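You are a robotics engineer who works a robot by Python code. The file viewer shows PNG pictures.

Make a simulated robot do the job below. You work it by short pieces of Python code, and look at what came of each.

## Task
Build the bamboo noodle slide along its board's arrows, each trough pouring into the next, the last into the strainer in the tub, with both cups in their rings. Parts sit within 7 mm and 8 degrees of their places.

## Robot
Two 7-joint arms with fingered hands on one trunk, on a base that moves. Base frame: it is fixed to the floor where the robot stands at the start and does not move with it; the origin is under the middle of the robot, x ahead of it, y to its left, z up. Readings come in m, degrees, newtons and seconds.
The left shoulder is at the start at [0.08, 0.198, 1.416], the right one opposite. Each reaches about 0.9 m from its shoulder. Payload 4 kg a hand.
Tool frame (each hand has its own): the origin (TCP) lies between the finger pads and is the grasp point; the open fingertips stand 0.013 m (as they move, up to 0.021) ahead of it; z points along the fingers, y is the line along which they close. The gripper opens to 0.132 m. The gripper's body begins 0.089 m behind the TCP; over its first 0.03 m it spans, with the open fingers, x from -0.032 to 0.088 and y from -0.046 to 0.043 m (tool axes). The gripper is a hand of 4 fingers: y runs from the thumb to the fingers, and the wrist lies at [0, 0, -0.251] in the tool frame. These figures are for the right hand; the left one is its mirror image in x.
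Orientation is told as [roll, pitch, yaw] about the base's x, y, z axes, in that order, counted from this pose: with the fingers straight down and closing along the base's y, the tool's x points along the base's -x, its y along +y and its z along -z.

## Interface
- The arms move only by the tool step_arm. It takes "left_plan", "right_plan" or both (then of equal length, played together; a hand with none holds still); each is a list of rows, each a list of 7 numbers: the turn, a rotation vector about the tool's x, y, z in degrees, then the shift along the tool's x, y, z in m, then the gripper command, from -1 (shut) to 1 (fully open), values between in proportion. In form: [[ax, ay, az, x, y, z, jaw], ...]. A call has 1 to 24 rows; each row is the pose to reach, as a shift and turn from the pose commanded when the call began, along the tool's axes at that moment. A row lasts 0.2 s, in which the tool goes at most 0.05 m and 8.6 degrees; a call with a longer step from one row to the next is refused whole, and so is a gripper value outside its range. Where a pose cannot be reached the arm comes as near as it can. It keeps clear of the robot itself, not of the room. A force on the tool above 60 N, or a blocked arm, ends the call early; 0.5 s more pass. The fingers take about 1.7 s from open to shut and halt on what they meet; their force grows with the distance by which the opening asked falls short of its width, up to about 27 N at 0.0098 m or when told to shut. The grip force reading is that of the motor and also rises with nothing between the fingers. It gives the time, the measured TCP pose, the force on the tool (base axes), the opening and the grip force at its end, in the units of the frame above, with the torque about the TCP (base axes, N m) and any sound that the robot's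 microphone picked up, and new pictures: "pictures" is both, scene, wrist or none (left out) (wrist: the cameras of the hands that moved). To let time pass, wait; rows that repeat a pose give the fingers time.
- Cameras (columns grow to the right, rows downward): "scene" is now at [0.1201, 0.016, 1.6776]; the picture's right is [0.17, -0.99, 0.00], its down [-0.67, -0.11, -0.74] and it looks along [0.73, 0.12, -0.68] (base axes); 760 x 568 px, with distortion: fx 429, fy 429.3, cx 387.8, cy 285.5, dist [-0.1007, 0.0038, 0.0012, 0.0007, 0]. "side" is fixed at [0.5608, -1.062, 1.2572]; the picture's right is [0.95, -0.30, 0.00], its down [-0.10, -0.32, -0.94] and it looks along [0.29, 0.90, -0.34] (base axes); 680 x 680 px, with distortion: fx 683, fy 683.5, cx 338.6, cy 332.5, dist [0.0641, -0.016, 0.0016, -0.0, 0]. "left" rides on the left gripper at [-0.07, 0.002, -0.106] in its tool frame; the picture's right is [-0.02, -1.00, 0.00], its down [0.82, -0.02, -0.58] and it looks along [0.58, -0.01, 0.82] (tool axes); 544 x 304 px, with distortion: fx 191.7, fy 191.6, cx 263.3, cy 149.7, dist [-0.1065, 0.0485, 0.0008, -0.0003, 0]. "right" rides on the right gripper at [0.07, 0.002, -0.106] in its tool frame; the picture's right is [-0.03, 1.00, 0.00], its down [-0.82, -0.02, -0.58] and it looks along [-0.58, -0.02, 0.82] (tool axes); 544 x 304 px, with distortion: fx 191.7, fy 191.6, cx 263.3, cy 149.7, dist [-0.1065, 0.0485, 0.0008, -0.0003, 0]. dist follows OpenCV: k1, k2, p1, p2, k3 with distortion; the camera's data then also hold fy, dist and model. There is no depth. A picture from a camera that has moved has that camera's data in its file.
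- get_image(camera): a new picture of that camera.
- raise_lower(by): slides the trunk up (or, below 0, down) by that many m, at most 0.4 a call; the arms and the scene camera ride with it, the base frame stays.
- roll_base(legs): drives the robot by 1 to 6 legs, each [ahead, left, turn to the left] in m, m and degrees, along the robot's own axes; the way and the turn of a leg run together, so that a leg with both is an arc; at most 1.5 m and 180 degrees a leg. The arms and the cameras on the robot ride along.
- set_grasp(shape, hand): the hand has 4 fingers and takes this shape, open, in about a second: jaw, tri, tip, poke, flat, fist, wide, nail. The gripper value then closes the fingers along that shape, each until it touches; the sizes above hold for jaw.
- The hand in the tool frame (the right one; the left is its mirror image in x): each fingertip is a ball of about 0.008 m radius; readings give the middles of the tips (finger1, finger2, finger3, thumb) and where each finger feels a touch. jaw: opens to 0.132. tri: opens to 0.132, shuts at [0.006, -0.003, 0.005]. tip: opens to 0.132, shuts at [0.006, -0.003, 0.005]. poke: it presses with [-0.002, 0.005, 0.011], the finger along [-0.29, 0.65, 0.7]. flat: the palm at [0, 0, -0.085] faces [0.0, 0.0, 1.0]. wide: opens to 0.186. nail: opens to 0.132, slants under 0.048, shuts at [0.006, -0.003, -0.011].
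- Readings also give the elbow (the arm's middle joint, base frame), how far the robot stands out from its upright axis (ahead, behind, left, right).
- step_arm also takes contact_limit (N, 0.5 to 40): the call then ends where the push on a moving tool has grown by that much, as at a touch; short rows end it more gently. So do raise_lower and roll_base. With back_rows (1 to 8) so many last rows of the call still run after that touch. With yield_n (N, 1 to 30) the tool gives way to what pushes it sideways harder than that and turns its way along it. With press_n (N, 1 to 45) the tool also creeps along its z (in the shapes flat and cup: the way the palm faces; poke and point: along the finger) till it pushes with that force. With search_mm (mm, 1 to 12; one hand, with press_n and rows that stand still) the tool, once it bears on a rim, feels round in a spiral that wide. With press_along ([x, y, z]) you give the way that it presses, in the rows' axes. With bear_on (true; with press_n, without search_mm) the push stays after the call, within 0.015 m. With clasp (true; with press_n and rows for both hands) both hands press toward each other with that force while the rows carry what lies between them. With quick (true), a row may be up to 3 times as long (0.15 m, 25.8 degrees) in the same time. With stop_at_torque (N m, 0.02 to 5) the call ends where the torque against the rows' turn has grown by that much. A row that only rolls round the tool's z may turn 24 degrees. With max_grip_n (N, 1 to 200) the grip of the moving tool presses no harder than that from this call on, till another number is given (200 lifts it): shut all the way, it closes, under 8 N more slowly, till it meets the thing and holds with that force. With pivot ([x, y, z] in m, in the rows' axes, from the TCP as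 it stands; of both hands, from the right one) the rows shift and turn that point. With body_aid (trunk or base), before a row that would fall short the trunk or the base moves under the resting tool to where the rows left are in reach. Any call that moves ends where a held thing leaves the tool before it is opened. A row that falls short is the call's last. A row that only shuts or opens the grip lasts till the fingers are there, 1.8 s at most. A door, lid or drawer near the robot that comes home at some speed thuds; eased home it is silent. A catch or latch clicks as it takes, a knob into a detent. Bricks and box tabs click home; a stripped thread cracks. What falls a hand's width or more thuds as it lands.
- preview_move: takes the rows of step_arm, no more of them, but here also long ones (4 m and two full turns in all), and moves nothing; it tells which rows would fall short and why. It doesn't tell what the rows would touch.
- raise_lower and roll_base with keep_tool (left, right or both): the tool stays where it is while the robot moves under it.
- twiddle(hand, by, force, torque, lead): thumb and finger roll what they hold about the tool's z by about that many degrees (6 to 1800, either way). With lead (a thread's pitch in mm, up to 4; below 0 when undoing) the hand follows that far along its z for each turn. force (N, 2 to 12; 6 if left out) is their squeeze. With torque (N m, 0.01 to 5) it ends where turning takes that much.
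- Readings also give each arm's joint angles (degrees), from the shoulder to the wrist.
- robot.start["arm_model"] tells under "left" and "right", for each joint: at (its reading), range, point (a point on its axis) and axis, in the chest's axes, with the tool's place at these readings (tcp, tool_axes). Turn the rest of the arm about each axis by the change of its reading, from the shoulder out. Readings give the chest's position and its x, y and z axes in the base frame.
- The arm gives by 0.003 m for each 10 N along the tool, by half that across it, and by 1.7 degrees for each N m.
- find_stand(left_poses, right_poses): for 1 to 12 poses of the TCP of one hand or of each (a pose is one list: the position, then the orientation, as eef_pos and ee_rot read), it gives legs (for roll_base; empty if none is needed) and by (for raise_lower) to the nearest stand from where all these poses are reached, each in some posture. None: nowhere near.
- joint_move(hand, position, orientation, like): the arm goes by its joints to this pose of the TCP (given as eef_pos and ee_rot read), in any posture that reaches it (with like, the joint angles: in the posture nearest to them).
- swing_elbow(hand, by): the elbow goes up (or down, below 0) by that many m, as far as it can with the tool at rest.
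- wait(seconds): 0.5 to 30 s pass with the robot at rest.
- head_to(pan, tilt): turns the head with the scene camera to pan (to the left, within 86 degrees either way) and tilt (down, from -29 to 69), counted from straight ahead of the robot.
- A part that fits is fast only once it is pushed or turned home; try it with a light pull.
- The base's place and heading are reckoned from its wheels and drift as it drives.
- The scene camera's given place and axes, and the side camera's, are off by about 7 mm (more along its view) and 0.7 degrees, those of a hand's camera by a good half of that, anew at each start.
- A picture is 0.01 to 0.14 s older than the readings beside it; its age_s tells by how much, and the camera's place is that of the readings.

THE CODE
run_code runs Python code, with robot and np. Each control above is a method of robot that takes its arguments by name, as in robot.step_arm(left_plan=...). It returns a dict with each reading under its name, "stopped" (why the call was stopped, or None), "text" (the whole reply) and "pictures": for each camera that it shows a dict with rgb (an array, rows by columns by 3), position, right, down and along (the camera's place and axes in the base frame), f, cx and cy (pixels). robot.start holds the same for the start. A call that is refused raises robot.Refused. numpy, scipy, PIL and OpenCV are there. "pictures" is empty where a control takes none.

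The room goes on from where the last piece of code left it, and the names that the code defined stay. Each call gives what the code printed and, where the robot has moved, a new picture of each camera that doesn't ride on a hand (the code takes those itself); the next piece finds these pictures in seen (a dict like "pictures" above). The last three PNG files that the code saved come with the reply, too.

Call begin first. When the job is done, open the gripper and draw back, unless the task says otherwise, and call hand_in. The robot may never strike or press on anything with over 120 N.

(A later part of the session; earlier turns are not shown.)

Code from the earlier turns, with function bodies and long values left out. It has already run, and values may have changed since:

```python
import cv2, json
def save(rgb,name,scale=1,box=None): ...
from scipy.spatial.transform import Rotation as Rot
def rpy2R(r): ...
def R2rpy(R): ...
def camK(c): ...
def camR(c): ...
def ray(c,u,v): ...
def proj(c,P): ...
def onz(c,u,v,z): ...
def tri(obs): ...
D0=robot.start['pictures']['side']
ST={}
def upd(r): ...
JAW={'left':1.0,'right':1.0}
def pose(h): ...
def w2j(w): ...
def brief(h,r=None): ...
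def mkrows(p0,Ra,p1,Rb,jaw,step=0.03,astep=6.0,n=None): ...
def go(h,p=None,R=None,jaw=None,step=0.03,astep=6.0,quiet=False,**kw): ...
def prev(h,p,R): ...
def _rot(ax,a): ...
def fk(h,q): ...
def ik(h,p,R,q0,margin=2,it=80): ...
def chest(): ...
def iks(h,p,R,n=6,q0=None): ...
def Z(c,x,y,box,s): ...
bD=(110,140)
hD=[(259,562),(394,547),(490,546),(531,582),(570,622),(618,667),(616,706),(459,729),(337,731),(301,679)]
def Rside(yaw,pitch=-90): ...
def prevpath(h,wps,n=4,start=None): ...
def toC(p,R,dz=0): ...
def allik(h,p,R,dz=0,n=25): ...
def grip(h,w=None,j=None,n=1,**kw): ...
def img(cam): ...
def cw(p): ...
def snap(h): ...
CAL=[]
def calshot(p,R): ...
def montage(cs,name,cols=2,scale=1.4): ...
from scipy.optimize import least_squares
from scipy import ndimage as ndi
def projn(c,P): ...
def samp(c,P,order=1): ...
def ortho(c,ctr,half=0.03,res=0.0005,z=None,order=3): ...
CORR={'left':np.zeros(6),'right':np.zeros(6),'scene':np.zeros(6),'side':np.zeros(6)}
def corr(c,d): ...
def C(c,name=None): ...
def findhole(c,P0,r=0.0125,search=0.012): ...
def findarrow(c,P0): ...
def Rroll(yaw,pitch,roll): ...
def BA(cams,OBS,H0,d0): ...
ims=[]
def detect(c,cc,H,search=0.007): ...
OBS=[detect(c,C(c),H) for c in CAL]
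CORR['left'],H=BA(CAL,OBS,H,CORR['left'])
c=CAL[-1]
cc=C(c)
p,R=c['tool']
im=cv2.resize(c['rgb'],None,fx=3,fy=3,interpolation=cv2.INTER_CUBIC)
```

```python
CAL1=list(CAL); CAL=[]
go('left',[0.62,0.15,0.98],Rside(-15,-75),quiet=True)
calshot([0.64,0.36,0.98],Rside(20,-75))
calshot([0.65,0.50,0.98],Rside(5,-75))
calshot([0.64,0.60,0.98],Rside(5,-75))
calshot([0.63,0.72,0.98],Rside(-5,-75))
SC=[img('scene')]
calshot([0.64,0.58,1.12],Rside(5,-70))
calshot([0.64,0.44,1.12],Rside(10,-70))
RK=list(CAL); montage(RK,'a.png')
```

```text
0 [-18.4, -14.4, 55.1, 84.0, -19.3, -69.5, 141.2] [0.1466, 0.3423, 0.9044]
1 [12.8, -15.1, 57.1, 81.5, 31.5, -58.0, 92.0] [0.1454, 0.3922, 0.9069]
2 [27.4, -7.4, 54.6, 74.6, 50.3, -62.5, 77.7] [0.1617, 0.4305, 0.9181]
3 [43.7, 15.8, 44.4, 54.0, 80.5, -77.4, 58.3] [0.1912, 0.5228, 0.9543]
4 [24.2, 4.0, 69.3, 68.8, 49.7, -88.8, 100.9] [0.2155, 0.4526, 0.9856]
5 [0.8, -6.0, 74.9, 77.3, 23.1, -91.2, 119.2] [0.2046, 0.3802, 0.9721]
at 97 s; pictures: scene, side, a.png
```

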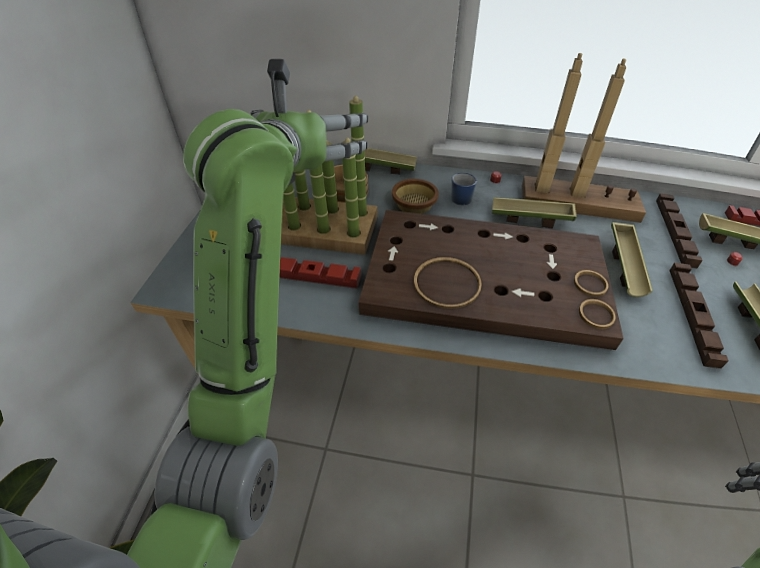

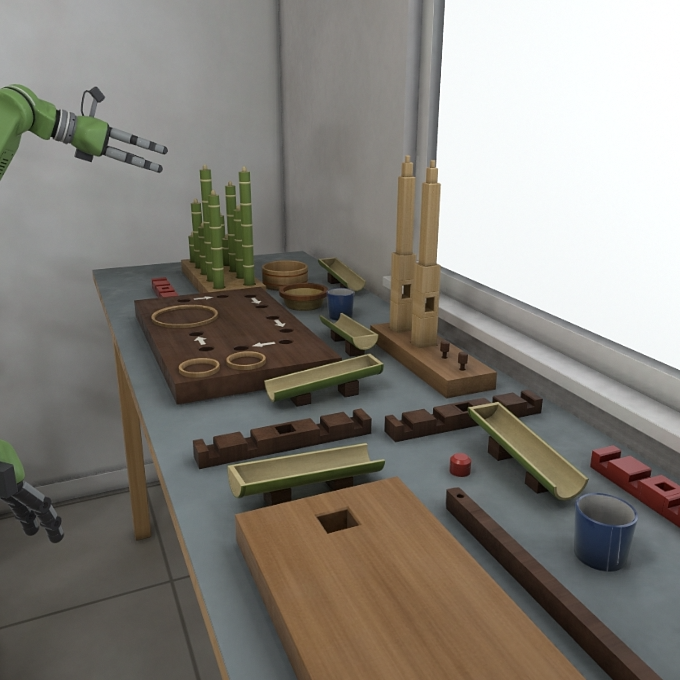

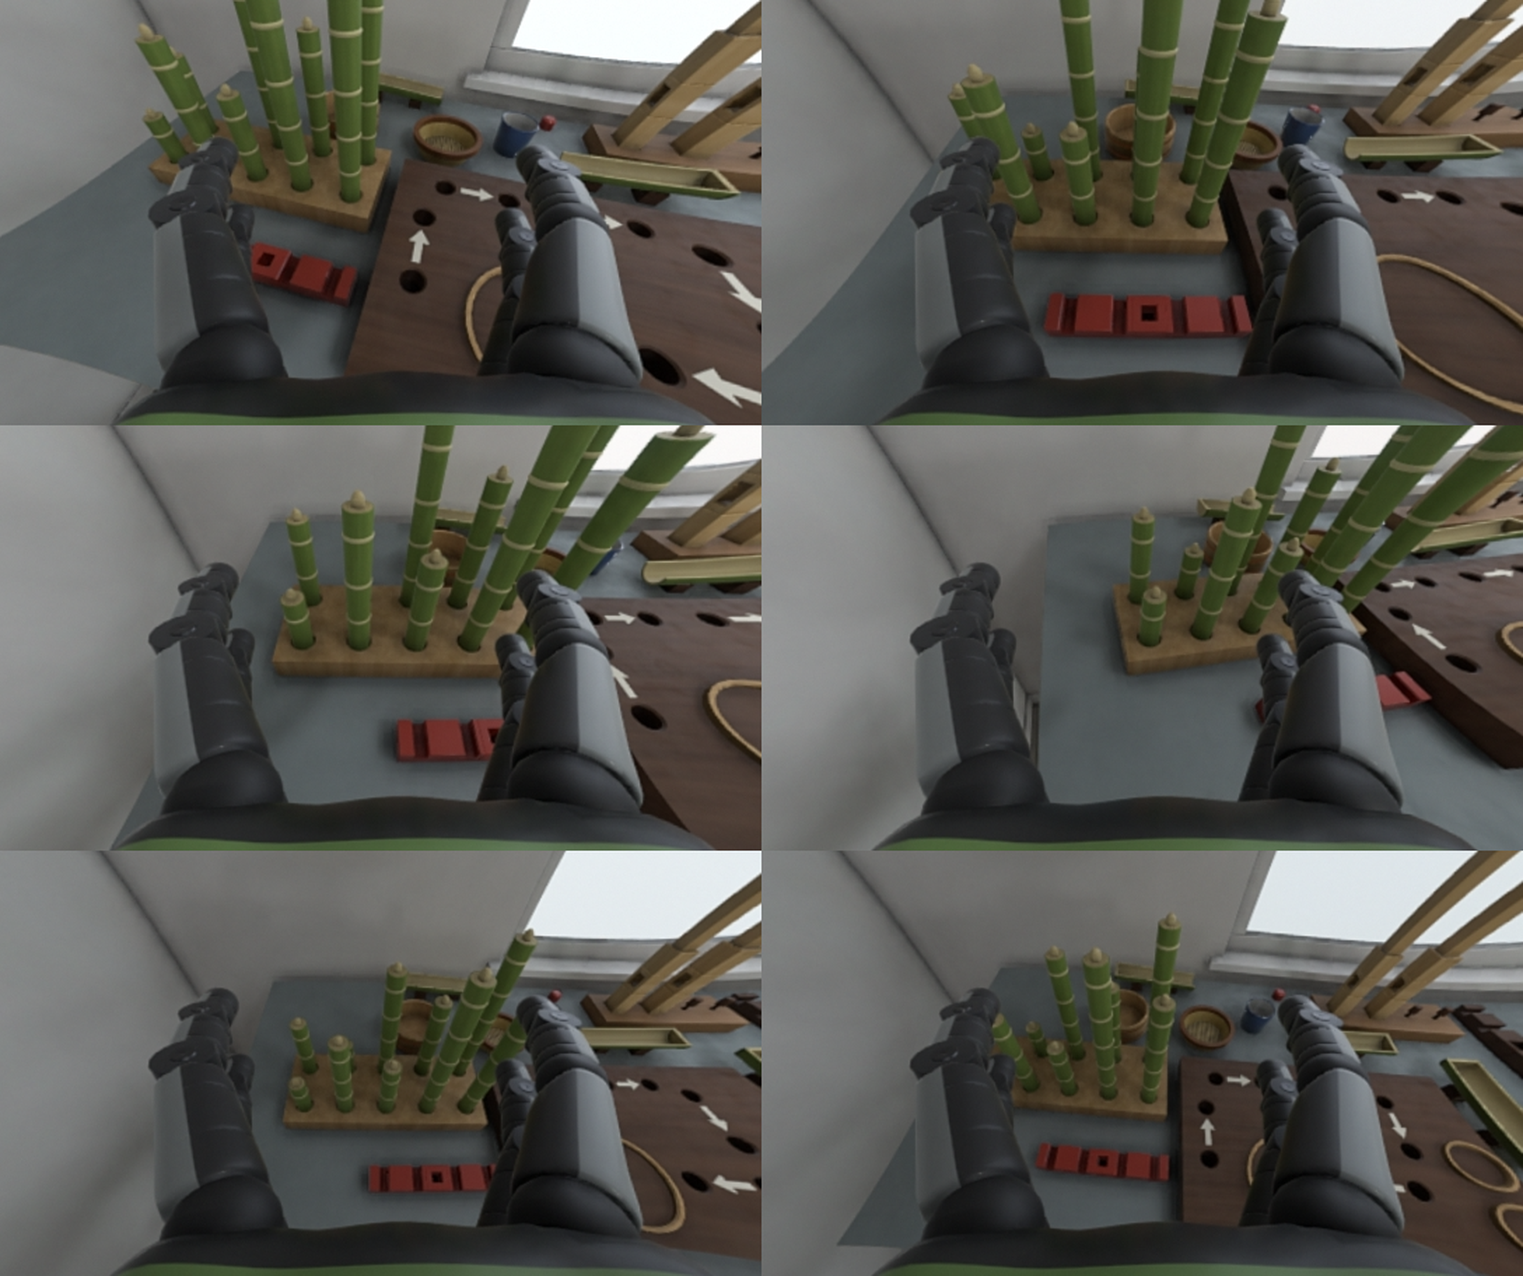

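```python
def M(cs,x,y,cols=2,scale=1.4):
    x=(x+.5)/scale-.5;y=(y+.5)/scale-.5;i=int(y//304)*cols+int(x//544); return (C(cs[i]),x%544,y%304)
tips={'F1':[(151,111),(291,589),(1156,587),(296,1077)],'F2':[(143,26),(974,65),(359,491),(1250,489),(338,1035)],'F3':[(224,86),(1072,122),(436,549),(1296,538),(393,1060),(1055,1041)],
'F4':[(488,967),(1096,948)],'B1':[(956,85),(294,509),(1144,506),(296,1018)],'B2':[(1031,123),(1195,543),(1033,1022)],'B3':[(398,963),(1053,947)],'B4':[(308,17),(504,466),(1335,459),(444,996)],'B5':[(530,930),(1172,914)]}
TIP={}
for k,v in tips.items():
    TIP[k],e=tri([M(RK,*a) for a in v]); print(k,TIP[k],e)
TIP['F5']=np.r_[TIP['F4'][:2]+(TIP['F3'][:2]-TIP['F2'][:2]),TIP['B3'][2]]
def green(v): return (v[...,1]-0.5*(v[...,0]+v[...,2]))/(v.sum(-1)/3+15)
def postedges(cc,base,tilt,zs,r=0.0115,w=0.007):
    out=[]
    for z in zs:
        P=np.array([base[0]+tilt[0]*(z-base[2]),base[1]+tilt[1]*(z-base[2]),z]); d=P-cc['position']; n=np.array([-d[1],d[0],0]); n/=np.linalg.norm(n)
        for sg in (1,-1):
            s=np.arange(r-w,r+w,0.0002); Q=P+sg*s[:,None]*n; uv=projn(cc,Q); hh,ww=cc['rgb'].shape[:2]
            if uv.min()<2 or uv[:,0].max()>ww-3 or uv[:,1].max()>hh-3 or d@cc['along']<0.03: continue
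            v=samp(cc,Q); g=green(v); gi=g[:6].mean(); go_=g[-6:].mean()
            if gi<0.22 or go_>0.09: continue
            dv=np.linalg.norm(np.gradient(ndi.gaussian_filter1d(v,2,axis=0),axis=0),axis=1); k=dv.argmax()
            if k<6 or k>len(s)-7: continue
            ww_=np.clip(dv-0.6*dv[k],0,None)*(np.abs(np.arange(len(s))-k)<12); se=(ww_*s).sum()/ww_.sum()
            E=P+sg*se*n; dd=E-cc['position']; out.append((np.array(cc['position']),dd/np.linalg.norm(dd),sg,z))
    return out
def fitpost(cams,xy,z0,z1,r0=0.0115,fixr=False,zref=0.836,tilt_sd=0.02):
    x=np.array([xy[0],xy[1],0,0,r0])
    for it in range(3):
        E=[e for cc in cams for e in postedges(cc,[x[0],x[1],zref],x[2:4],np.arange(z0,z1,0.004),r=x[4],w=0.007 if it==0 else 0.005)]
        if len(E)<6: return None
        O=np.array([e[0] for e in E]);D=np.array([e[1] for e in E]);S=np.array([e[2] for e in E])
        def res(x):
            a=np.array([x[2],x[3],1.]);n=np.cross(a,D);n/=np.linalg.norm(n,axis=1)[:,None]
            return np.r_[(((O-[x[0],x[1],zref])*n).sum(1)-S*x[4])*1000,x[2:4]/tilt_sd,(x[4]-r0)*(1e5 if fixr else 100),(x[:2]-np.array(xy[:2]))*50]
        f=least_squares(res,x,loss='soft_l1',f_scale=0.3,x_scale='jac'); x=f.x
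    return x,len(E),float(np.median(np.abs(f.fun[:len(E)])))
cams=[C(c) for c in RK]; POST={}
for k in sorted(TIP):
    f=fitpost(cams,TIP[k][:2],0.845,TIP[k][2]-0.018); POST[k]=f[0]; print(k,f,np.degrees(f[0][2:4]))
```

```text
F1 [0.7407 0.6873 0.9043] [0.0024, 0.0011, 0.0012, 0.0027]
F2 [0.7448 0.6224 0.9977] [0.0017, 0.0011, 0.0007, 0.0002, 0.0016]
F3 [0.7513 0.5582 0.9524] [0.0029, 0.0004, 0.001, 0.0014, 0.0016, 0.003]
F4 [0.7581 0.493  1.09  ] [0.0004, 0.0004]
B1 [0.8085 0.6943 0.9523] [0.0017, 0.0018, 0.0021, 0.0006]
B2 [0.8185 0.628  0.905 ] [0.0007, 0.0003, 0.0006]
B3 [0.8213 0.5649 1.043 ] [0.0007, 0.0007]
B4 [0.8254 0.5001 0.9977] [0.0013, 0.0007, 0.0012, 0.0023]
B5 [0.8351 0.4343 1.0881] [0.0011, 0.0011]
B1 (array([ 0.8075,  0.6945, -0.0018, -0.0048,  0.0111]), 154, 0.4550201220543584) [-0.1039 -0.2735]
B2 (array([ 0.8147,  0.6292, -0.0202, -0.0161,  0.0115]), 75, 0.540286479183149) [-1.1569 -0.9217]
B3 (array([ 0.8181,  0.5643,  0.0019, -0.0001,  0.0116]), 360, 0.46531040336615037) [ 0.1076 -0.0082]
B4 (array([ 0.8236,  0.5001, -0.0026, -0.0009,  0.0117]), 241, 0.37933877719370684) [-0.1494 -0.0503]
B5 (array([ 0.8284,  0.436 ,  0.0086, -0.0021,  0.0114]), 241, 0.5099656318334391) [ 0.4911 -0.1179]
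F1 (array([ 0.7371,  0.6878, -0.0105, -0.0214,  0.0115]), 69, 0.6503880203545236) [-0.6022 -1.2255]
F2 (array([ 0.7447,  0.6225, -0.0092,  0.001 ,  0.0118]), 261, 0.6922334260834797) [-0.5295  0.0584]
F3 (array([ 0.7496,  0.558 , -0.0115, -0.001 ,  0.0116]), 193, 0.8210480847993963) [-0.6597 -0.0574]
F4 (array([ 0.7544,  0.494 , -0.0015, -0.0036,  0.0115]), 327, 0.6479515292541361) [-0.0879 -0.2044]
F5 (array([ 0.7598,  0.4294, -0.0015, -0.0011,  0.0118]), 340, 0.7365705495639211) [-0.0859 -0.0648]
at 97 s; pictures: none, as the robot has not moved
```

```python
# regular grid fit for the rack
ks=sorted(POST); A=[];b=[]
for k in ks:
    i=int(k[1])-3; j=0 if k[0]=='F' else 1
    P=POST[k]; zm=(0.845+TIP[k][2]-0.018)/2-0.836; b.append(P[:2]+P[2:4]*zm); A.append([1,i,j])
co=np.linalg.lstsq(np.array(A,float),np.array(b),rcond=None)[0]; print(co,np.round((np.array(A)@co-b)*1000,1))
RP={k:np.array(a)@co for k,a in zip(ks,A)}
go('left',[0.68,0.423,0.98],Rside(5,-85),quiet=True)
ims=[]
for w in (0.023,0.045):
    grip('left',w); upd(robot.wait(seconds=0.5)); c=snap('left'); cc=C(c); p,R=c['tool']; print(ST['left_width'],ST['left_fingertips'])
    zz,yy=np.meshgrid(np.arange(0.03,-0.11,-0.0002),np.arange(0.08,-0.08,-0.0002),indexing='ij')
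    P=p+np.stack([np.full_like(zz,-0.018),yy,zz],-1)@R.T
    im=np.clip(samp(cc,P,3)*1.5,0,255).astype(np.uint8).copy()
    for v in range(0,800,50): cv2.line(im,(v,0),(v,699),(255,255,0) if v!=400 else (255,0,0),1)
    for v in range(0,700,50): cv2.line(im,(0,v),(799,v),(255,255,0) if v!=150 else (255,0,0),1)
    ims.append(im)
save(np.hstack(ims),'a.png'); save(c['rgb'],'b.png',2.5)
```

```text
[[ 0.7487  0.5581]
 [ 0.0055 -0.0645]
 [ 0.0698  0.0065]] [[ 0.2 -0.6]
 [-1.   0.4]
 [ 0.3  0.3]
 [ 0.6  0. ]
 [ 0.  -0.1]
 [ 1.   0. ]
 [-0.8  0. ]
 [-0.3  0.2]
 [ 0.   0. ]
 [ 0.  -0.2]]
0.0221 [[-0.0179, 0.0186, 0.0053], [0.0183, 0.0197, 0.0048], [0.0177, -0.0184, 0.0052], [-0.0179, -0.0204, 0.0059]]
0.0433 [[-0.0178, 0.0302, 0.0053], [0.0176, 0.031, 0.0045], [0.018, -0.03, 0.005], [-0.0183, -0.0302, 0.0057]]
at 102 s; pictures: scene, side, a.png, b.png
```

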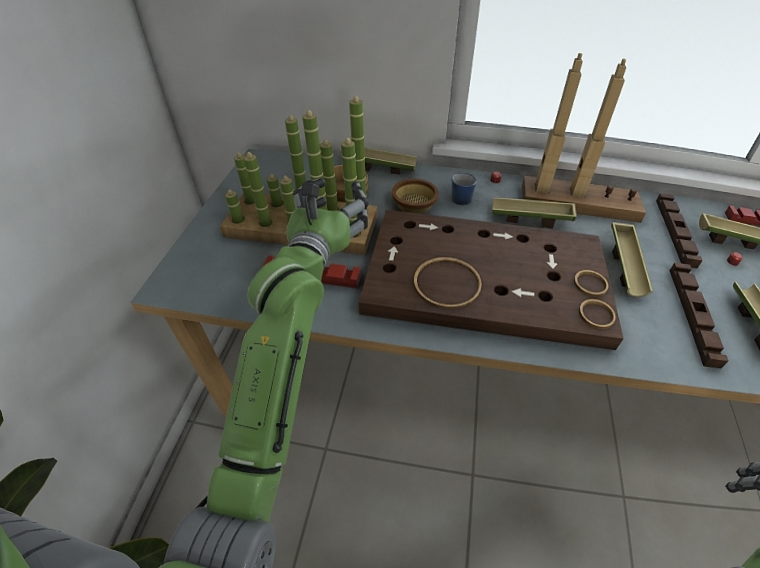

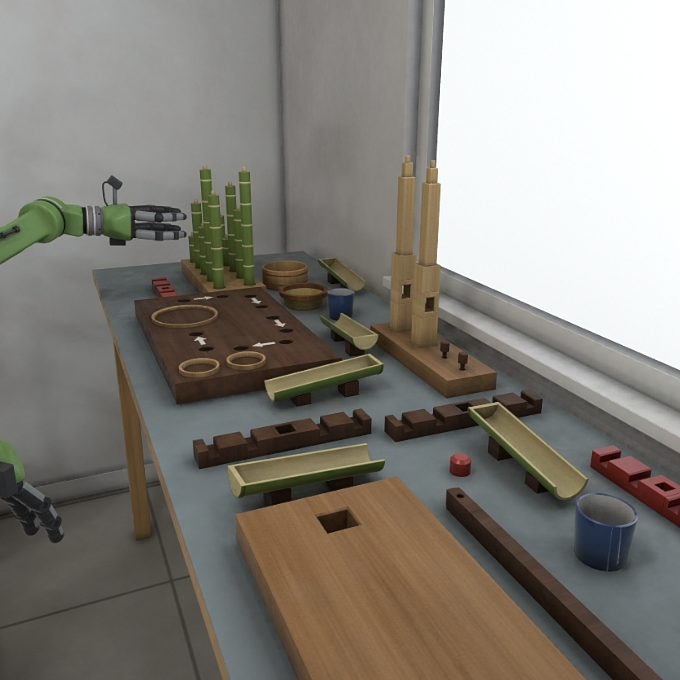

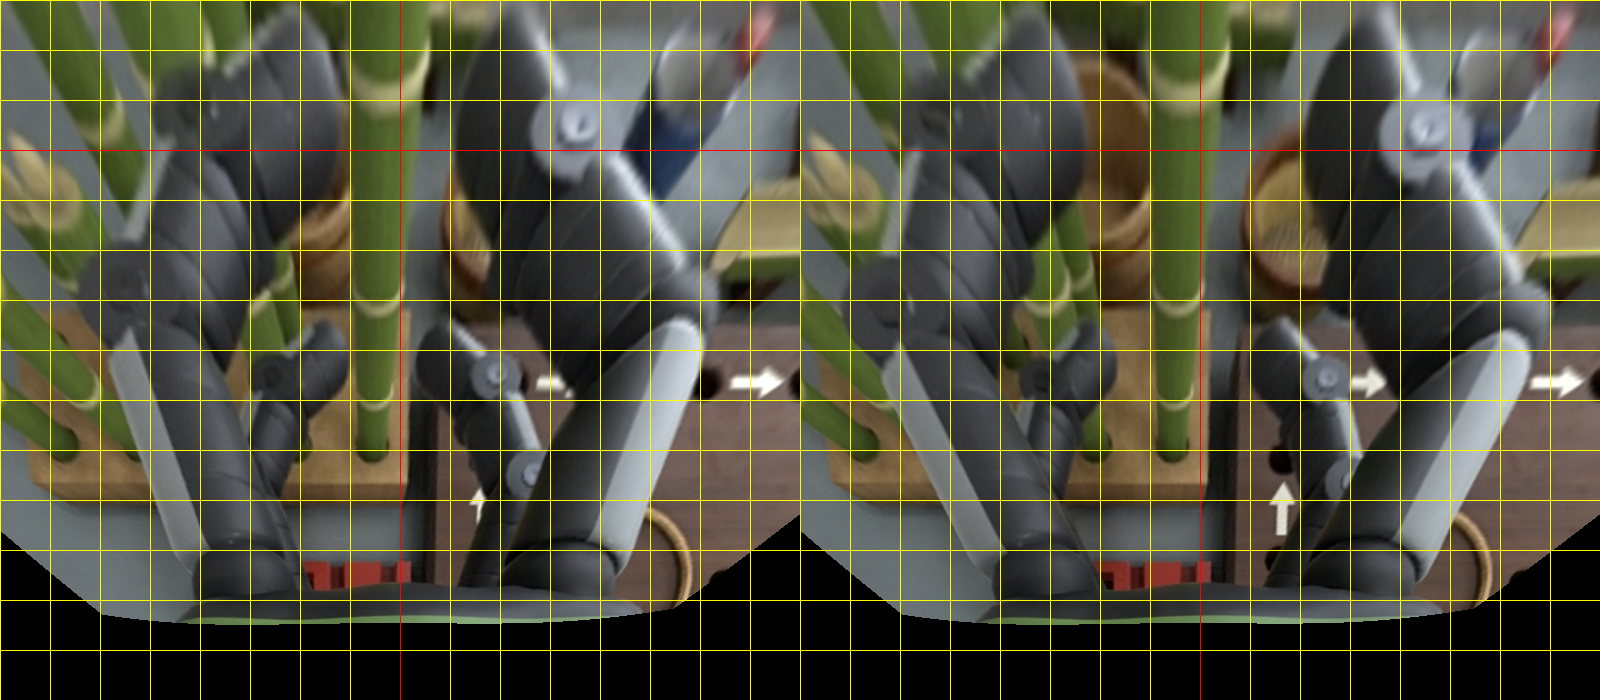

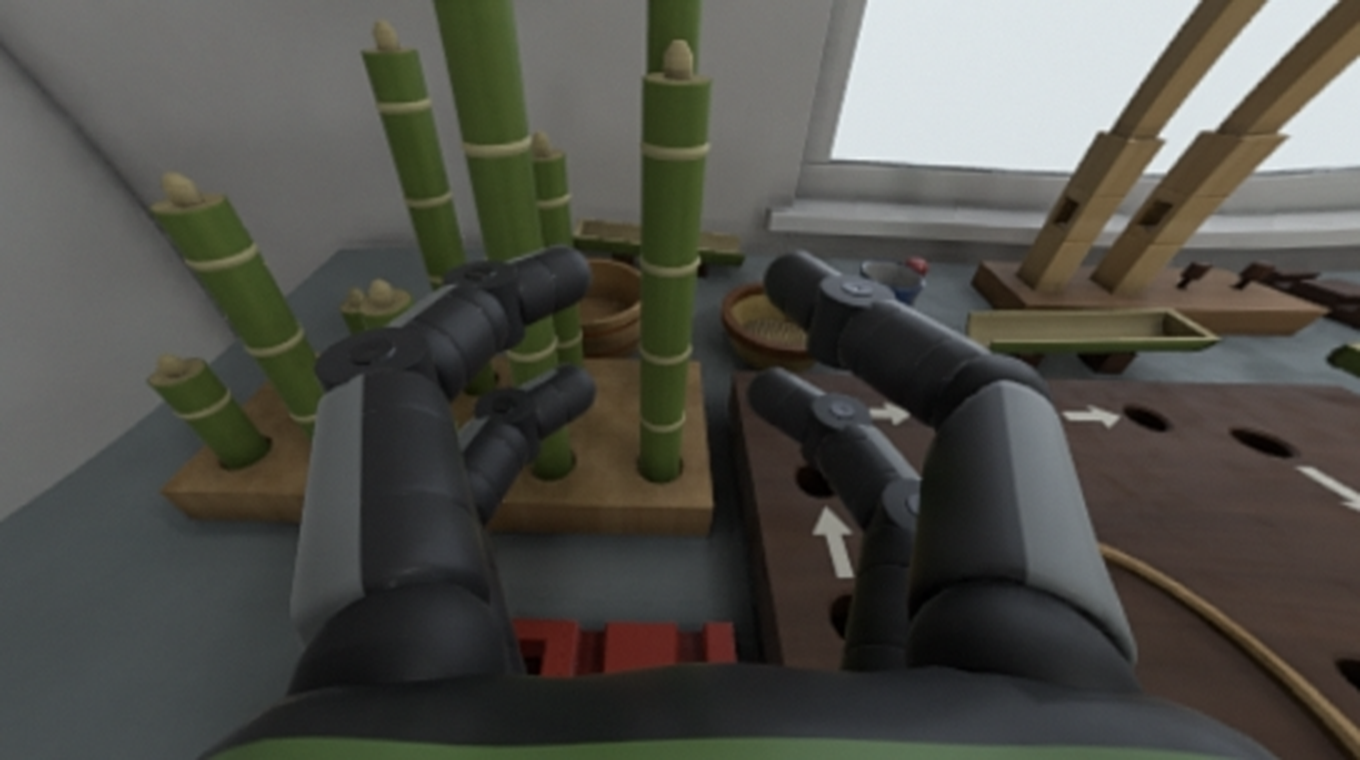

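```python
ZB=0.836
CLS={'F1':1,'B2':1,'F3':2,'B1':2,'F2':3,'B4':3,'F5':4,'B3':4,'F4':5,'B5':5}
TOP={k:0.904+0.0463*(k-1) for k in range(1,6)}
WHERE={k:RP[k].copy() for k in RP}
def handspheres(h,w):
    S=[]; sx=-1 if h=='left' else 1
    ch=[(w/2+0.008,0.005,0.008),(w/2+0.016,-0.016,0.0095),(0.044+0.33*(w-0.022),-0.044,0.011),(0.031,-0.095,0.013)]
    for x in (-0.018,0.018):
        for sy in (-1,1):
            for a,b in zip(ch[:-1],ch[1:]):
                for t in np.linspace(0,1,6): S.append([x,sy*(a[0]+t*(b[0]-a[0])),a[1]+t*(b[1]-a[1]),a[2]+t*(b[2]-a[2])])
    for x in (-0.02,0,0.02):
        for y in (-0.031,-0.01,0.01,0.031):
            for z in (-0.103,-0.12,-0.14): S.append([x,y,z,0.015])
    for z in (-0.118,-0.137):
        for y in (-0.012,0.012): S.append([-sx*0.044,y,z,0.009])
    S+=[[sx*0.072,0,-0.108,0.022],[sx*0.05,0,-0.125,0.015],[0,0,-0.165,0.036],[0,0,-0.195,0.04],[0,0,-0.251,0.065]]
    return np.array(S)
def clear(h,p,R,w,skip=()):
    S=handspheres(h,w); P=np.array(p)+S[:,:3]@R.T; out={}
    for k,xy in WHERE.items():
        if k in skip: continue
        dr=np.maximum(np.linalg.norm(P[:,:2]-xy,axis=1)-0.012,0); dz=np.maximum(P[:,2]-(TOP[CLS[k]]-0.011),0)
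        dr2=np.maximum(np.linalg.norm(P[:,:2]-xy,axis=1)-0.005,0); dz2=np.maximum(P[:,2]-TOP[CLS[k]],0)
        out[k]=np.min(np.minimum(np.hypot(dr,dz),np.hypot(dr2,dz2))-S[:,3])
    out['board']=np.min(P[:,2]-S[:,3])-ZB
    return [(k,round(float(v)*1000)) for k,v in sorted(out.items(),key=lambda a:a[1])[:3]]
def gpose(xy,z,yaw,tilt,back=0.0):
    R=Rside(yaw,-90+tilt); d=np.array([np.cos(np.radians(yaw)),np.sin(np.radians(yaw)),0])
    return np.r_[xy[:2],z]-d*(0.003+back),R
def fine(h,p,R,tol=0.0009,n=2):
    for i in range(n):
        p0,Ra=pose(h)
        if np.linalg.norm(p0-p)<tol and np.degrees(Rot.from_matrix(Ra.T@R).magnitude())<0.4: break
        go(h,p,R,quiet=True)
p,R=gpose(RP['F5'],0.92,5,5); print(clear('left',p,R,0.04,['F5']))
grip('left',0.040)
pb,_=gpose(RP['F5'],0.92,5,5,0.05)
print(prevpath('left',[(pb,R),(p,R),(p+[0,0,.06],R)]))
go('left',pb,R); c=snap('left')
print(fitpost([C(c)]+cams,RP['F5'],0.845,1.02),RP['F5'])
go('left',p,R,step=0.01,contact_limit=5); fine('left',p,R); brief('left'); print(p,ST['left_joint angles'])
c=snap('left'); save(c['rgb'],'a.png',2.5)
```

```text
[('F4', 12), ('board', 41), ('B5', 52)]
every row is in reach
left pos [0.7072 0.4261 0.9202] rot [0.8, -85.2, 4.5] F [1.2, 0.3, 0.0] T [0.0, -0.01, -0.02] w 0.0402 g 0.1 stop: None
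   err mm [0.3 1.6 0.2] deg 0.36
(array([ 0.7604,  0.4288, -0.0031,  0.0011,  0.0121]), 384, 0.7765368489616462) [0.7597 0.4291]
left pos [0.7558 0.428  0.919 ] rot [1.0, -85.0, 3.7] F [0.1, 0.1, -0.6] T [0.01, 0.0, -0.03] w 0.0402 g 0.1 stop: None
   err mm [-0.9 -0.8 -1. ] deg 0.32
left pos [0.7581 0.4284 0.9191] rot [2.2, -85.0, 2.4] F [0.0, 0.6, 0.9] T [0.03, -0.02, 0.04] w 0.0402 g 0.1 stop: None
[0.7567 0.4288 0.92  ] [0.7, 3.8, 37.9, 63.3, 8.2, -23.0, 93.4]
at 108 s; pictures: scene, side, a.png
```

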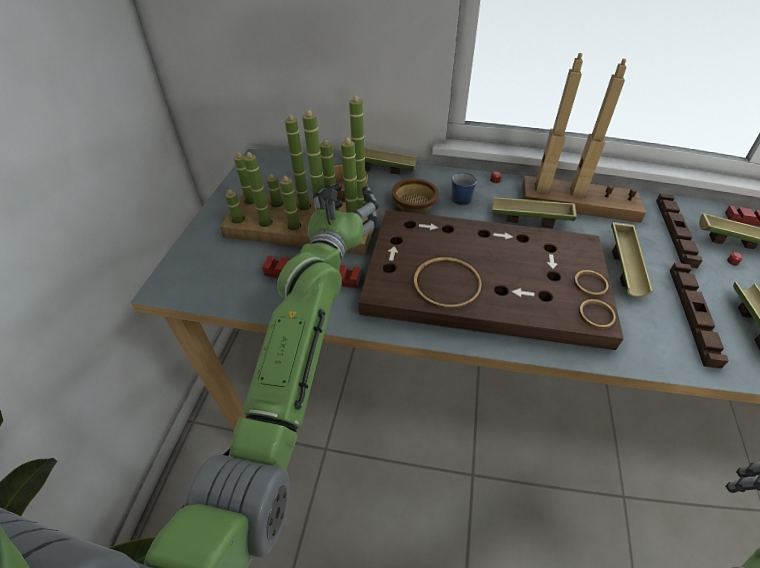

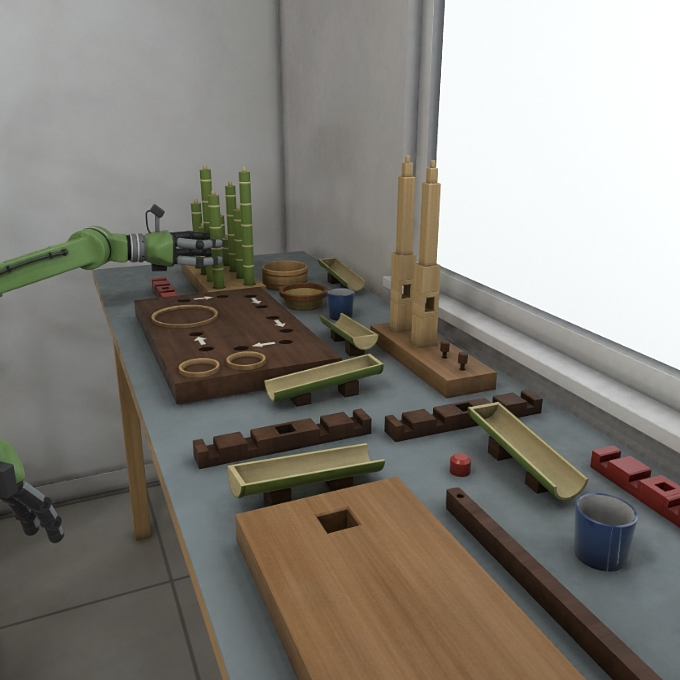

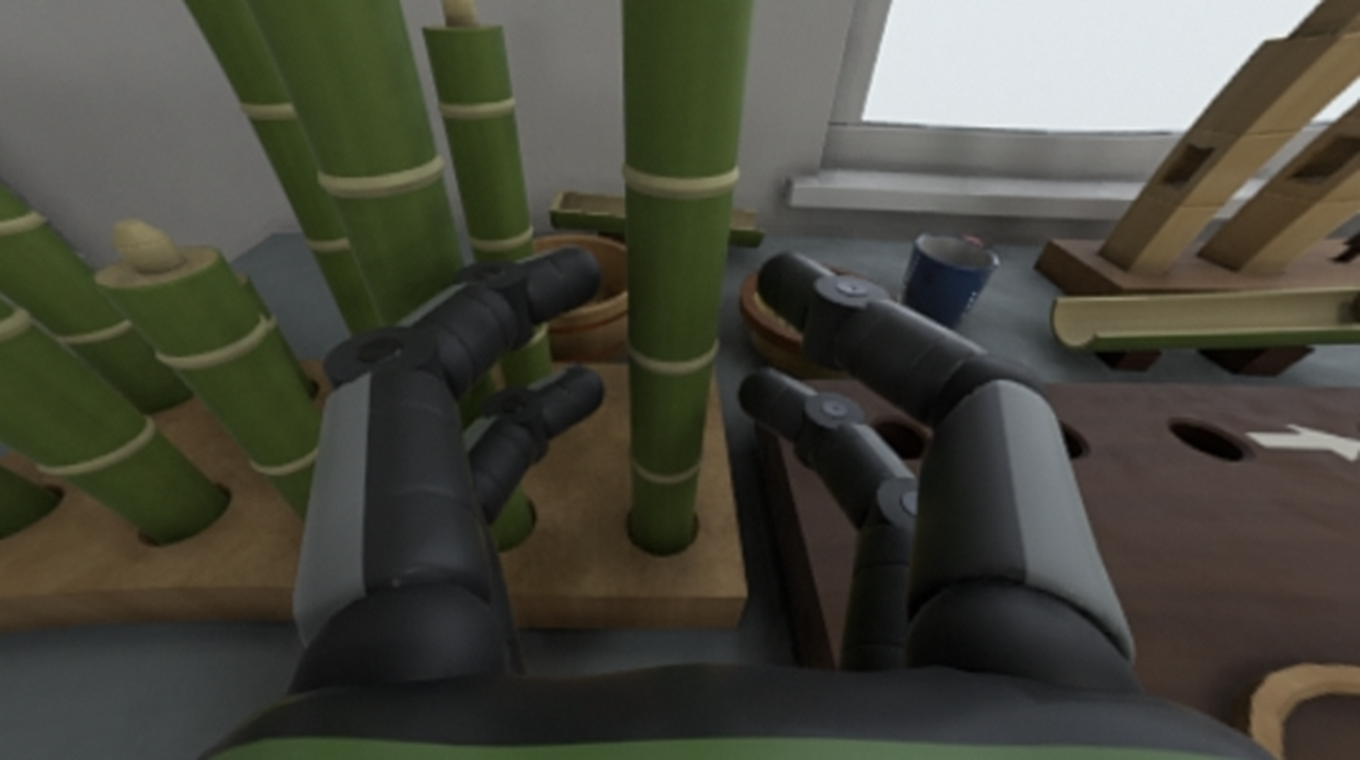

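```python
CMD={}
def cmdpose(h):
    p,R=pose(h)
    if h in CMD:
        pc,Rc=CMD[h]
        if np.linalg.norm(pc-p)<0.003 and np.degrees(Rot.from_matrix(Rc.T@R).magnitude())<1.0: return pc,Rc
    return p,R
def go(h,p=None,R=None,jaw=None,step=0.03,astep=6.0,quiet=False,**kw):
    p0,Ra=cmdpose(h)
    p=p0 if p is None else np.array(p,float)
    R=Ra if R is None else (rpy2R(R) if np.ndim(R)==1 else R)
    if jaw is not None: JAW[h]=jaw
    for it in range(12):
        p0,Ra=cmdpose(h)
        rows=mkrows(p0,Ra,p,R,JAW[h],step,astep)
        r=upd(robot.step_arm(**{h+'_plan':rows[:24]},**kw))
        if r['stopped']: CMD.pop(h,None); break
        last=np.array(rows[:24][-1]); pc=p0+Ra@last[3:6]; Rc=Ra@Rot.from_rotvec(np.radians(last[:3])).as_matrix()
        pm,Rm=pose(h); k=0.35 if np.linalg.norm(ST[h+'_ft_force'])<3 else 0.0
        CMD[h]=(pc+k*(pm-pc),Rc@Rot.from_rotvec(k*Rot.from_matrix(Rc.T@Rm).as_rotvec()).as_matrix())
        if len(rows)<=24: break
    p0,Ra=pose(h)
    e=np.linalg.norm(p0-p); ea=np.degrees(Rot.from_matrix(Ra.T@R).magnitude())
    if not quiet or r['stopped'] or e>0.004 or ea>1.5: 
        brief(h); print('   err mm',np.round((p0-p)*1000,1),'deg',round(ea,2))
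    for l in r['text'].split('\n'):
        if any(s in l for s in ('sound','heard','out of reach','fall short','microph')): print('   >>',l)
    return r
CMD['left']=(p.copy(),R.copy())
r=grip('left',j=-1,max_grip_n=15); r=grip('left',j=-1,n=3); print(r['text'])
c1=snap('left'); GP=pose('left')
```

```text
t: 110.0
left_eef_pos: [0.7567, 0.428, 0.9194]
left_ee_rot: [2.0, -85.0, 2.8]
left_ft_force: [-0.3, 0.3, 0.0]
left_mean force: [-0.25, -0.09, 0.09]
left_ft_torque: [-0.01, 0.02, -0.01]
left_width: 0.0201
left_grip_force: 14.6
left_shape: jaw
left_fingertips: [[-0.0179, 0.017, 0.005], [0.018, 0.0179, 0.0052], [0.0179, -0.0172, 0.0049], [-0.0179, -0.0162, 0.0056]]
left_touch: [[-0.0179, 0.0115, 0.0031], [0.0183, 0.012, 0.0047], [0.0175, -0.0119, 0.0055], [-0.0174, -0.0107, 0.0044]]
left_joint angles: [0.7, 3.8, 37.9, 63.3, 8.2, -23.1, 93.4]
left_elbow: [0.2029, 0.3776, 0.8985]
right_eef_pos: [0.3975, -0.3561, 0.7633]
right_ee_rot: [0.2, 0.2, -40.0]
right_ft_force: [-0.7, -0.1, 0.3]
right_mean force: [0.05, -0.36, -0.13]
right_ft_torque: [0.0, 0.02, 0.0]
right_width: 0.132
right_grip_force: 0.1
right_shape: jaw
right_fingertips: [[0.0184, 0.0741, 0.0055], [-0.0181, 0.0741, 0.0055], [-0.0182, -0.0742, 0.0049], [0.0183, -0.0746, 0.0053]]
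right_joint angles: [51.6, -2.1, 58.5, 55.6, 121.3, 146.6, 24.5]
right_elbow: [0.1952, -0.1423, 0.9385]
left joints allow a turn about the tool's z of: [260.0, -80.0]
trunk travel left (down, up): [-0.576, 0.264]
robot x, y, heading: [-0.01, 0.1622, 4.8]
stands out: [0.804, 0.275, 0.275, 0.627]
chest position: [-0.006, 0.1596, 1.167]
chest axes: [[0.9964, 0.0847, -0.0021], [-0.0847, 0.9964, 0.0009], [0.0022, -0.0007, 1.0]]
head pan, tilt: [10.0, 47.9]
stops so far: 1
at 110 s; pictures: scene, side
```

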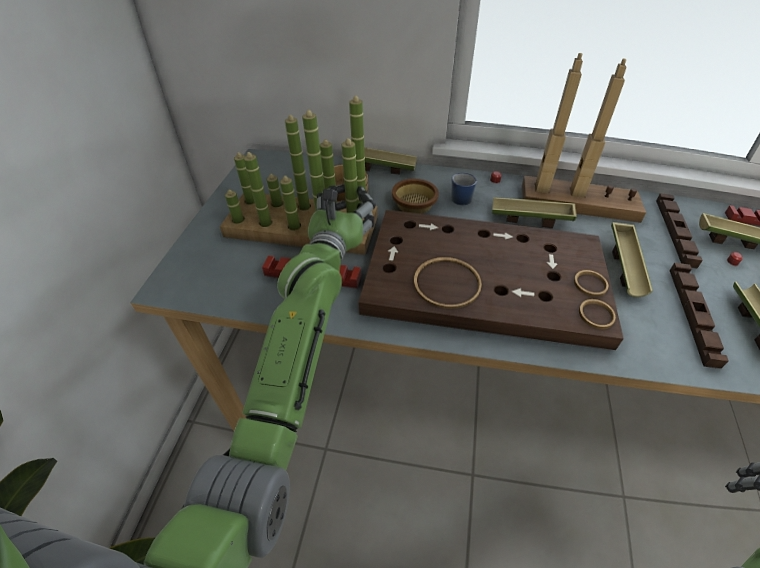

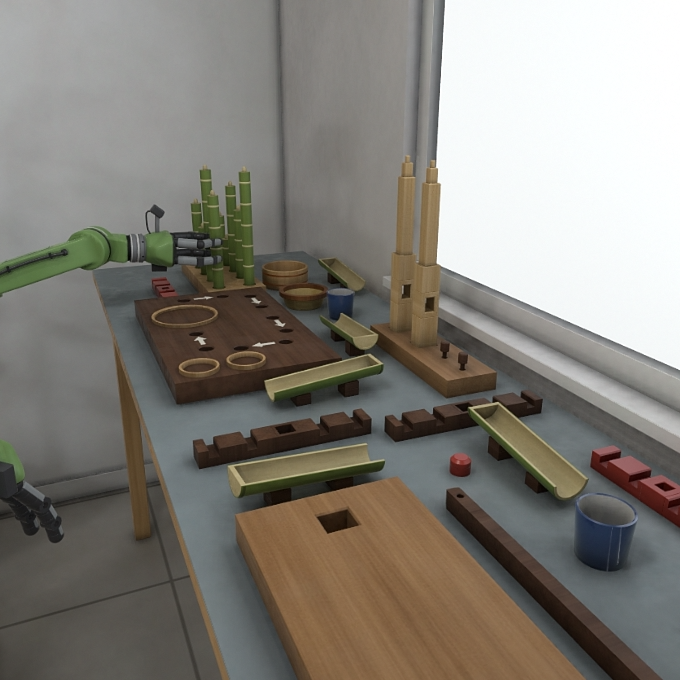

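```python
p,R=cmdpose('left')
go('left',p+[0,0,0.025],R,step=0.005,contact_limit=6); c2=snap('left')
go('left',p+[0,0,0.05],R,step=0.005,contact_limit=6); c3=snap('left'); print(ST['left_touch'])
save(np.hstack([x['rgb'][130:280,200:340] for x in (c1,c2,c3)]),'a.png',3.6)
save(img('side')['rgb'],'b.png',6,(160,200,280,310))
```

```text
left pos [0.756  0.4292 0.9443] rot [2.0, -85.0, 2.8] F [1.0, 0.6, 0.0] T [0.07, -0.03, 0.0] w 0.0201 g 14.4 stop: None
   err mm [-0.7  0.4 -0.7] deg 0.27
left pos [0.7562 0.4296 0.9708] rot [1.8, -85.1, 2.9] F [-0.2, -0.1, -1.5] T [0.03, -0.01, 0.0] w 0.0201 g 15.4 stop: None
   err mm [-0.5  0.8  0.8] deg 0.36
[[-0.018, 0.0126, 0.0044], [0.0184, 0.0123, 0.0051], [0.0183, -0.0118, 0.0049], [-0.0176, -0.0114, 0.0045]]
at 114 s; pictures: scene, side, a.png, b.png
```

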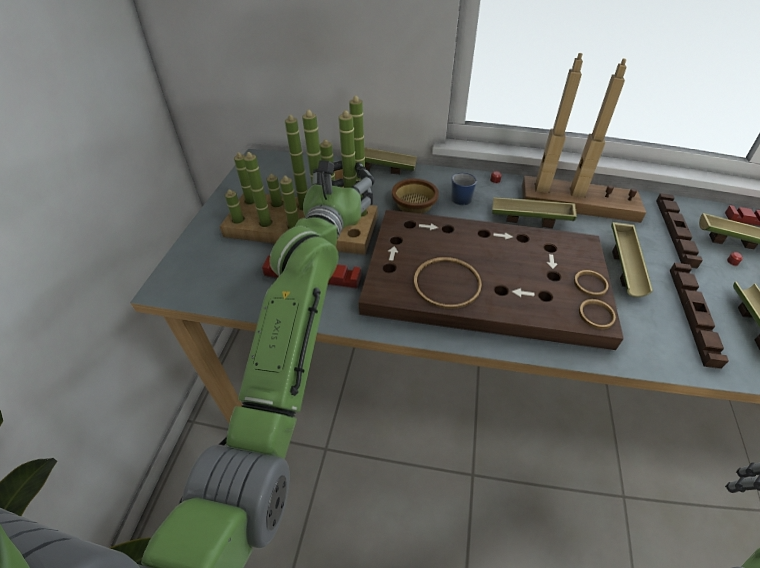

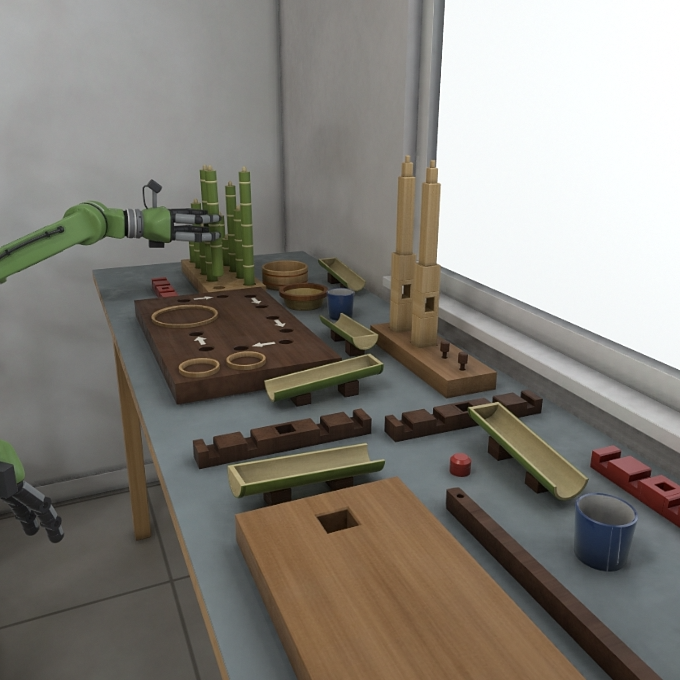

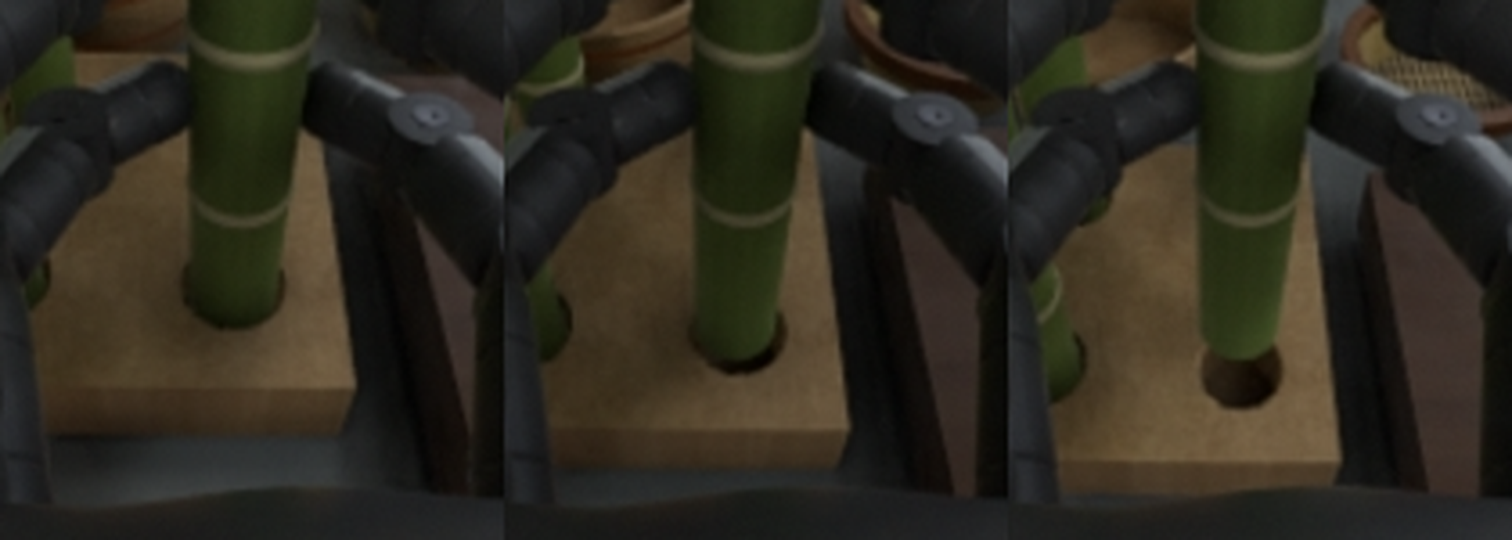

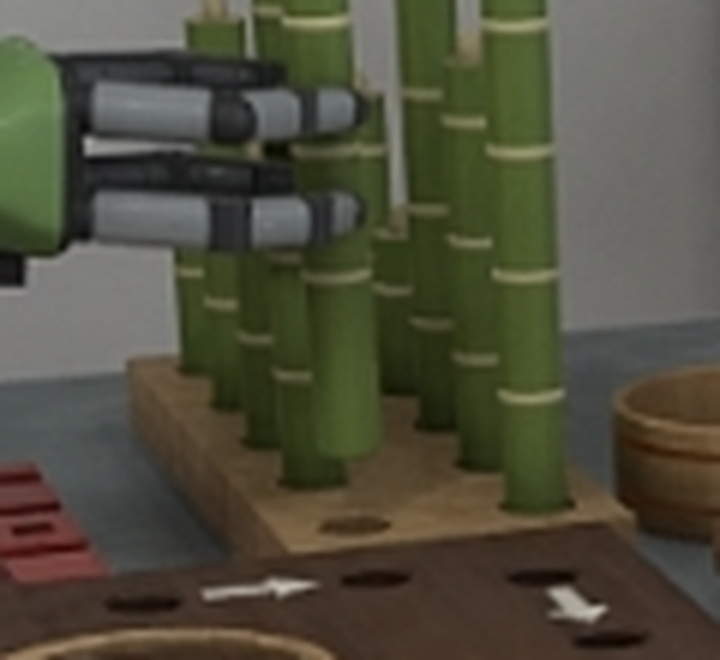

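```python
def darkcent(c,cc,P,rad=0.017):
    # weighted centroid (pixels) of a dark hole, sampled on the board plane
    im,G=ortho(cc,P,rad+0.004,0.0005,order=1); g=im[...,0]; rr=np.linalg.norm(G[...,:2]-P[:2],axis=-1)
    bg=np.median(g[(rr>rad)&(rr<rad+0.004)]); w=np.clip(bg*0.85-g,0,None)*(rr<rad+0.002)
    return (G*w[...,None]).sum((0,1))/w.sum(), 1-np.percentile(g[rr<0.008],50)/bg
DS=dict(D0); DS['hand']='side'
# initial side fit from hand picks
pts=[(H[i],Z(D0,*hD[i],bD,3.5)[1:]) for i in range(10)]
for k,a in {'F4':(333,86),'B5':(470,94),'F5':(361,175),'B3':(420,145),'F2':(300,205)}.items(): pts.append((np.r_[RP[k],TOP[CLS[k]]],Z(D0,*a,bD,3.5)[1:]))
def pnp(c,pts,d0,sd=(15,1.0)):
    f=least_squares(lambda d:np.r_[np.concatenate([(projn(corr(c,d),P)-uv)/0.3 for P,uv in pts]),d[:3]/sd[0],d[3:]/sd[1]],d0,loss='soft_l1',f_scale=2)
    return f.x,0.3*f.fun[:-6].reshape(-1,2)
CORR['side'],e=pnp(D0,pts,np.zeros(6)); print(CORR['side'],np.round(e,1).tolist())
for it in range(2):
    cc=C(DS); p2=[(H[i],projn(cc,darkcent(DS,cc,H[i])[0])) for i in range(10)]+pts[10:]
    CORR['side'],e=pnp(D0,p2,CORR['side'])
print(CORR['side'],np.round(e,2).tolist())
def sidecam():
    c=dict(img('side')); c['hand']='side'; return C(c)
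def scenecam():
    c=dict(img('scene')); c['hand']='scene'; return c
s=scenecam(); d=np.array([0,0,0,0,0,0.])
pix=[(389,268),(396,240),(410,225),(447,229),(484,233),(522,239),(550,248),(553,276),(545,296),(501,290)]
p3=[(H[i],np.array(pix[i],float)) for i in range(10)]+[(np.r_[RP[k],TOP[CLS[k]]],np.array(a,float)) for k,a in {'B5':(356,96),'F4':(310,110.5),'B3':(291,115)}.items()]
d,e=pnp(s,p3,d)
for it in range(2):
    cc=corr(s,d); p3[:10]=[(H[i],projn(cc,darkcent(s,cc,H[i])[0])) for i in range(10)]; d,e=pnp(s,p3,d)
CORR['scene']=d; print(d,np.round(e,2).tolist())
sd=sidecam(); sc=C(s)
print('B5 by side+scene',fitpost([sd,sc],RP['B5'],0.845,1.07,fixr=True),RP['B5'])
for nm,cs in (('wrist',[C(c3)]),('side+scene',[sd,sc]),('all',[C(c3),sd,sc])):
    f=fitpost(cs,RP['F5'],0.868,1.075,r0=0.012,fixr=True,zref=0.861,tilt_sd=0.05); print(nm,f,f and np.degrees(f[0][2:4]))
print('before grip',fitpost([C(c)],RP['F5'],0.845,1.02,r0=0.012,fixr=True,tilt_sd=0.05))
print('after grip',fitpost([C(c1)],RP['F5'],0.845,1.02,r0=0.012,fixr=True,tilt_sd=0.05))
```

```text
[-1.3398 -1.7079  6.9162 -0.334   0.1908 -0.2564] [[0.2, -0.1], [-0.3, -0.0], [0.3, -0.0], [-0.3, 0.3], [0.1, -0.1], [-0.0, 0.0], [0.0, 0.2], [0.1, -0.1], [-0.1, -0.1], [0.1, -0.1], [-0.2, 0.0], [-0.1, -0.2], [-0.1, 0.3], [0.2, -0.3], [0.0, 0.2]]
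[-0.4631 -2.3022  6.0882 -0.3579  0.162  -0.2596] [[0.09, -0.15], [-0.23, -0.1], [0.06, -0.12], [-0.1, 0.04], [-0.1, -0.03], [0.08, 0.02], [0.25, 0.1], [0.12, 0.06], [-0.13, -0.02], [-0.09, -0.1], [-0.13, 0.11], [-0.08, -0.09], [-0.05, 0.36], [0.27, -0.24], [0.07, 0.2]]
[ 0.9625 -0.9338 14.9324  0.7509  0.207  -0.6871] [[0.46, -0.21], [0.34, -0.05], [0.35, -0.01], [0.28, 0.16], [0.02, 0.04], [-0.08, 0.14], [-0.17, 0.09], [-0.29, 0.03], [-0.15, -0.02], [0.06, -0.04], [0.11, 0.07], [-0.63, -0.21], [-0.27, 0.03]]
B5 by side+scene (array([ 0.8299,  0.4355, -0.0022,  0.009 ,  0.0115]), 88, 0.3907449738746807) [0.8295 0.4356]
wrist (array([ 0.7625,  0.4297, -0.0172, -0.0088,  0.012 ]), 75, 0.11498487261158742) [-0.9865 -0.5058]
side+scene (array([ 0.7587,  0.4253, -0.0113,  0.0282,  0.012 ]), 65, 0.5219504131303756) [-0.646  1.616]
all (array([ 0.7601,  0.4293, -0.0215, -0.0036,  0.012 ]), 139, 0.5512526403828165) [-1.2335 -0.2055]
before grip (array([ 0.7633,  0.4295,  0.0034, -0.0008,  0.012 ]), 64, 0.09350906349039206)
after grip (array([ 0.7623,  0.4293, -0.0027, -0.0093,  0.012 ]), 60, 0.12232774191419782)
at 114 s; pictures: none, as the robot has not moved
```

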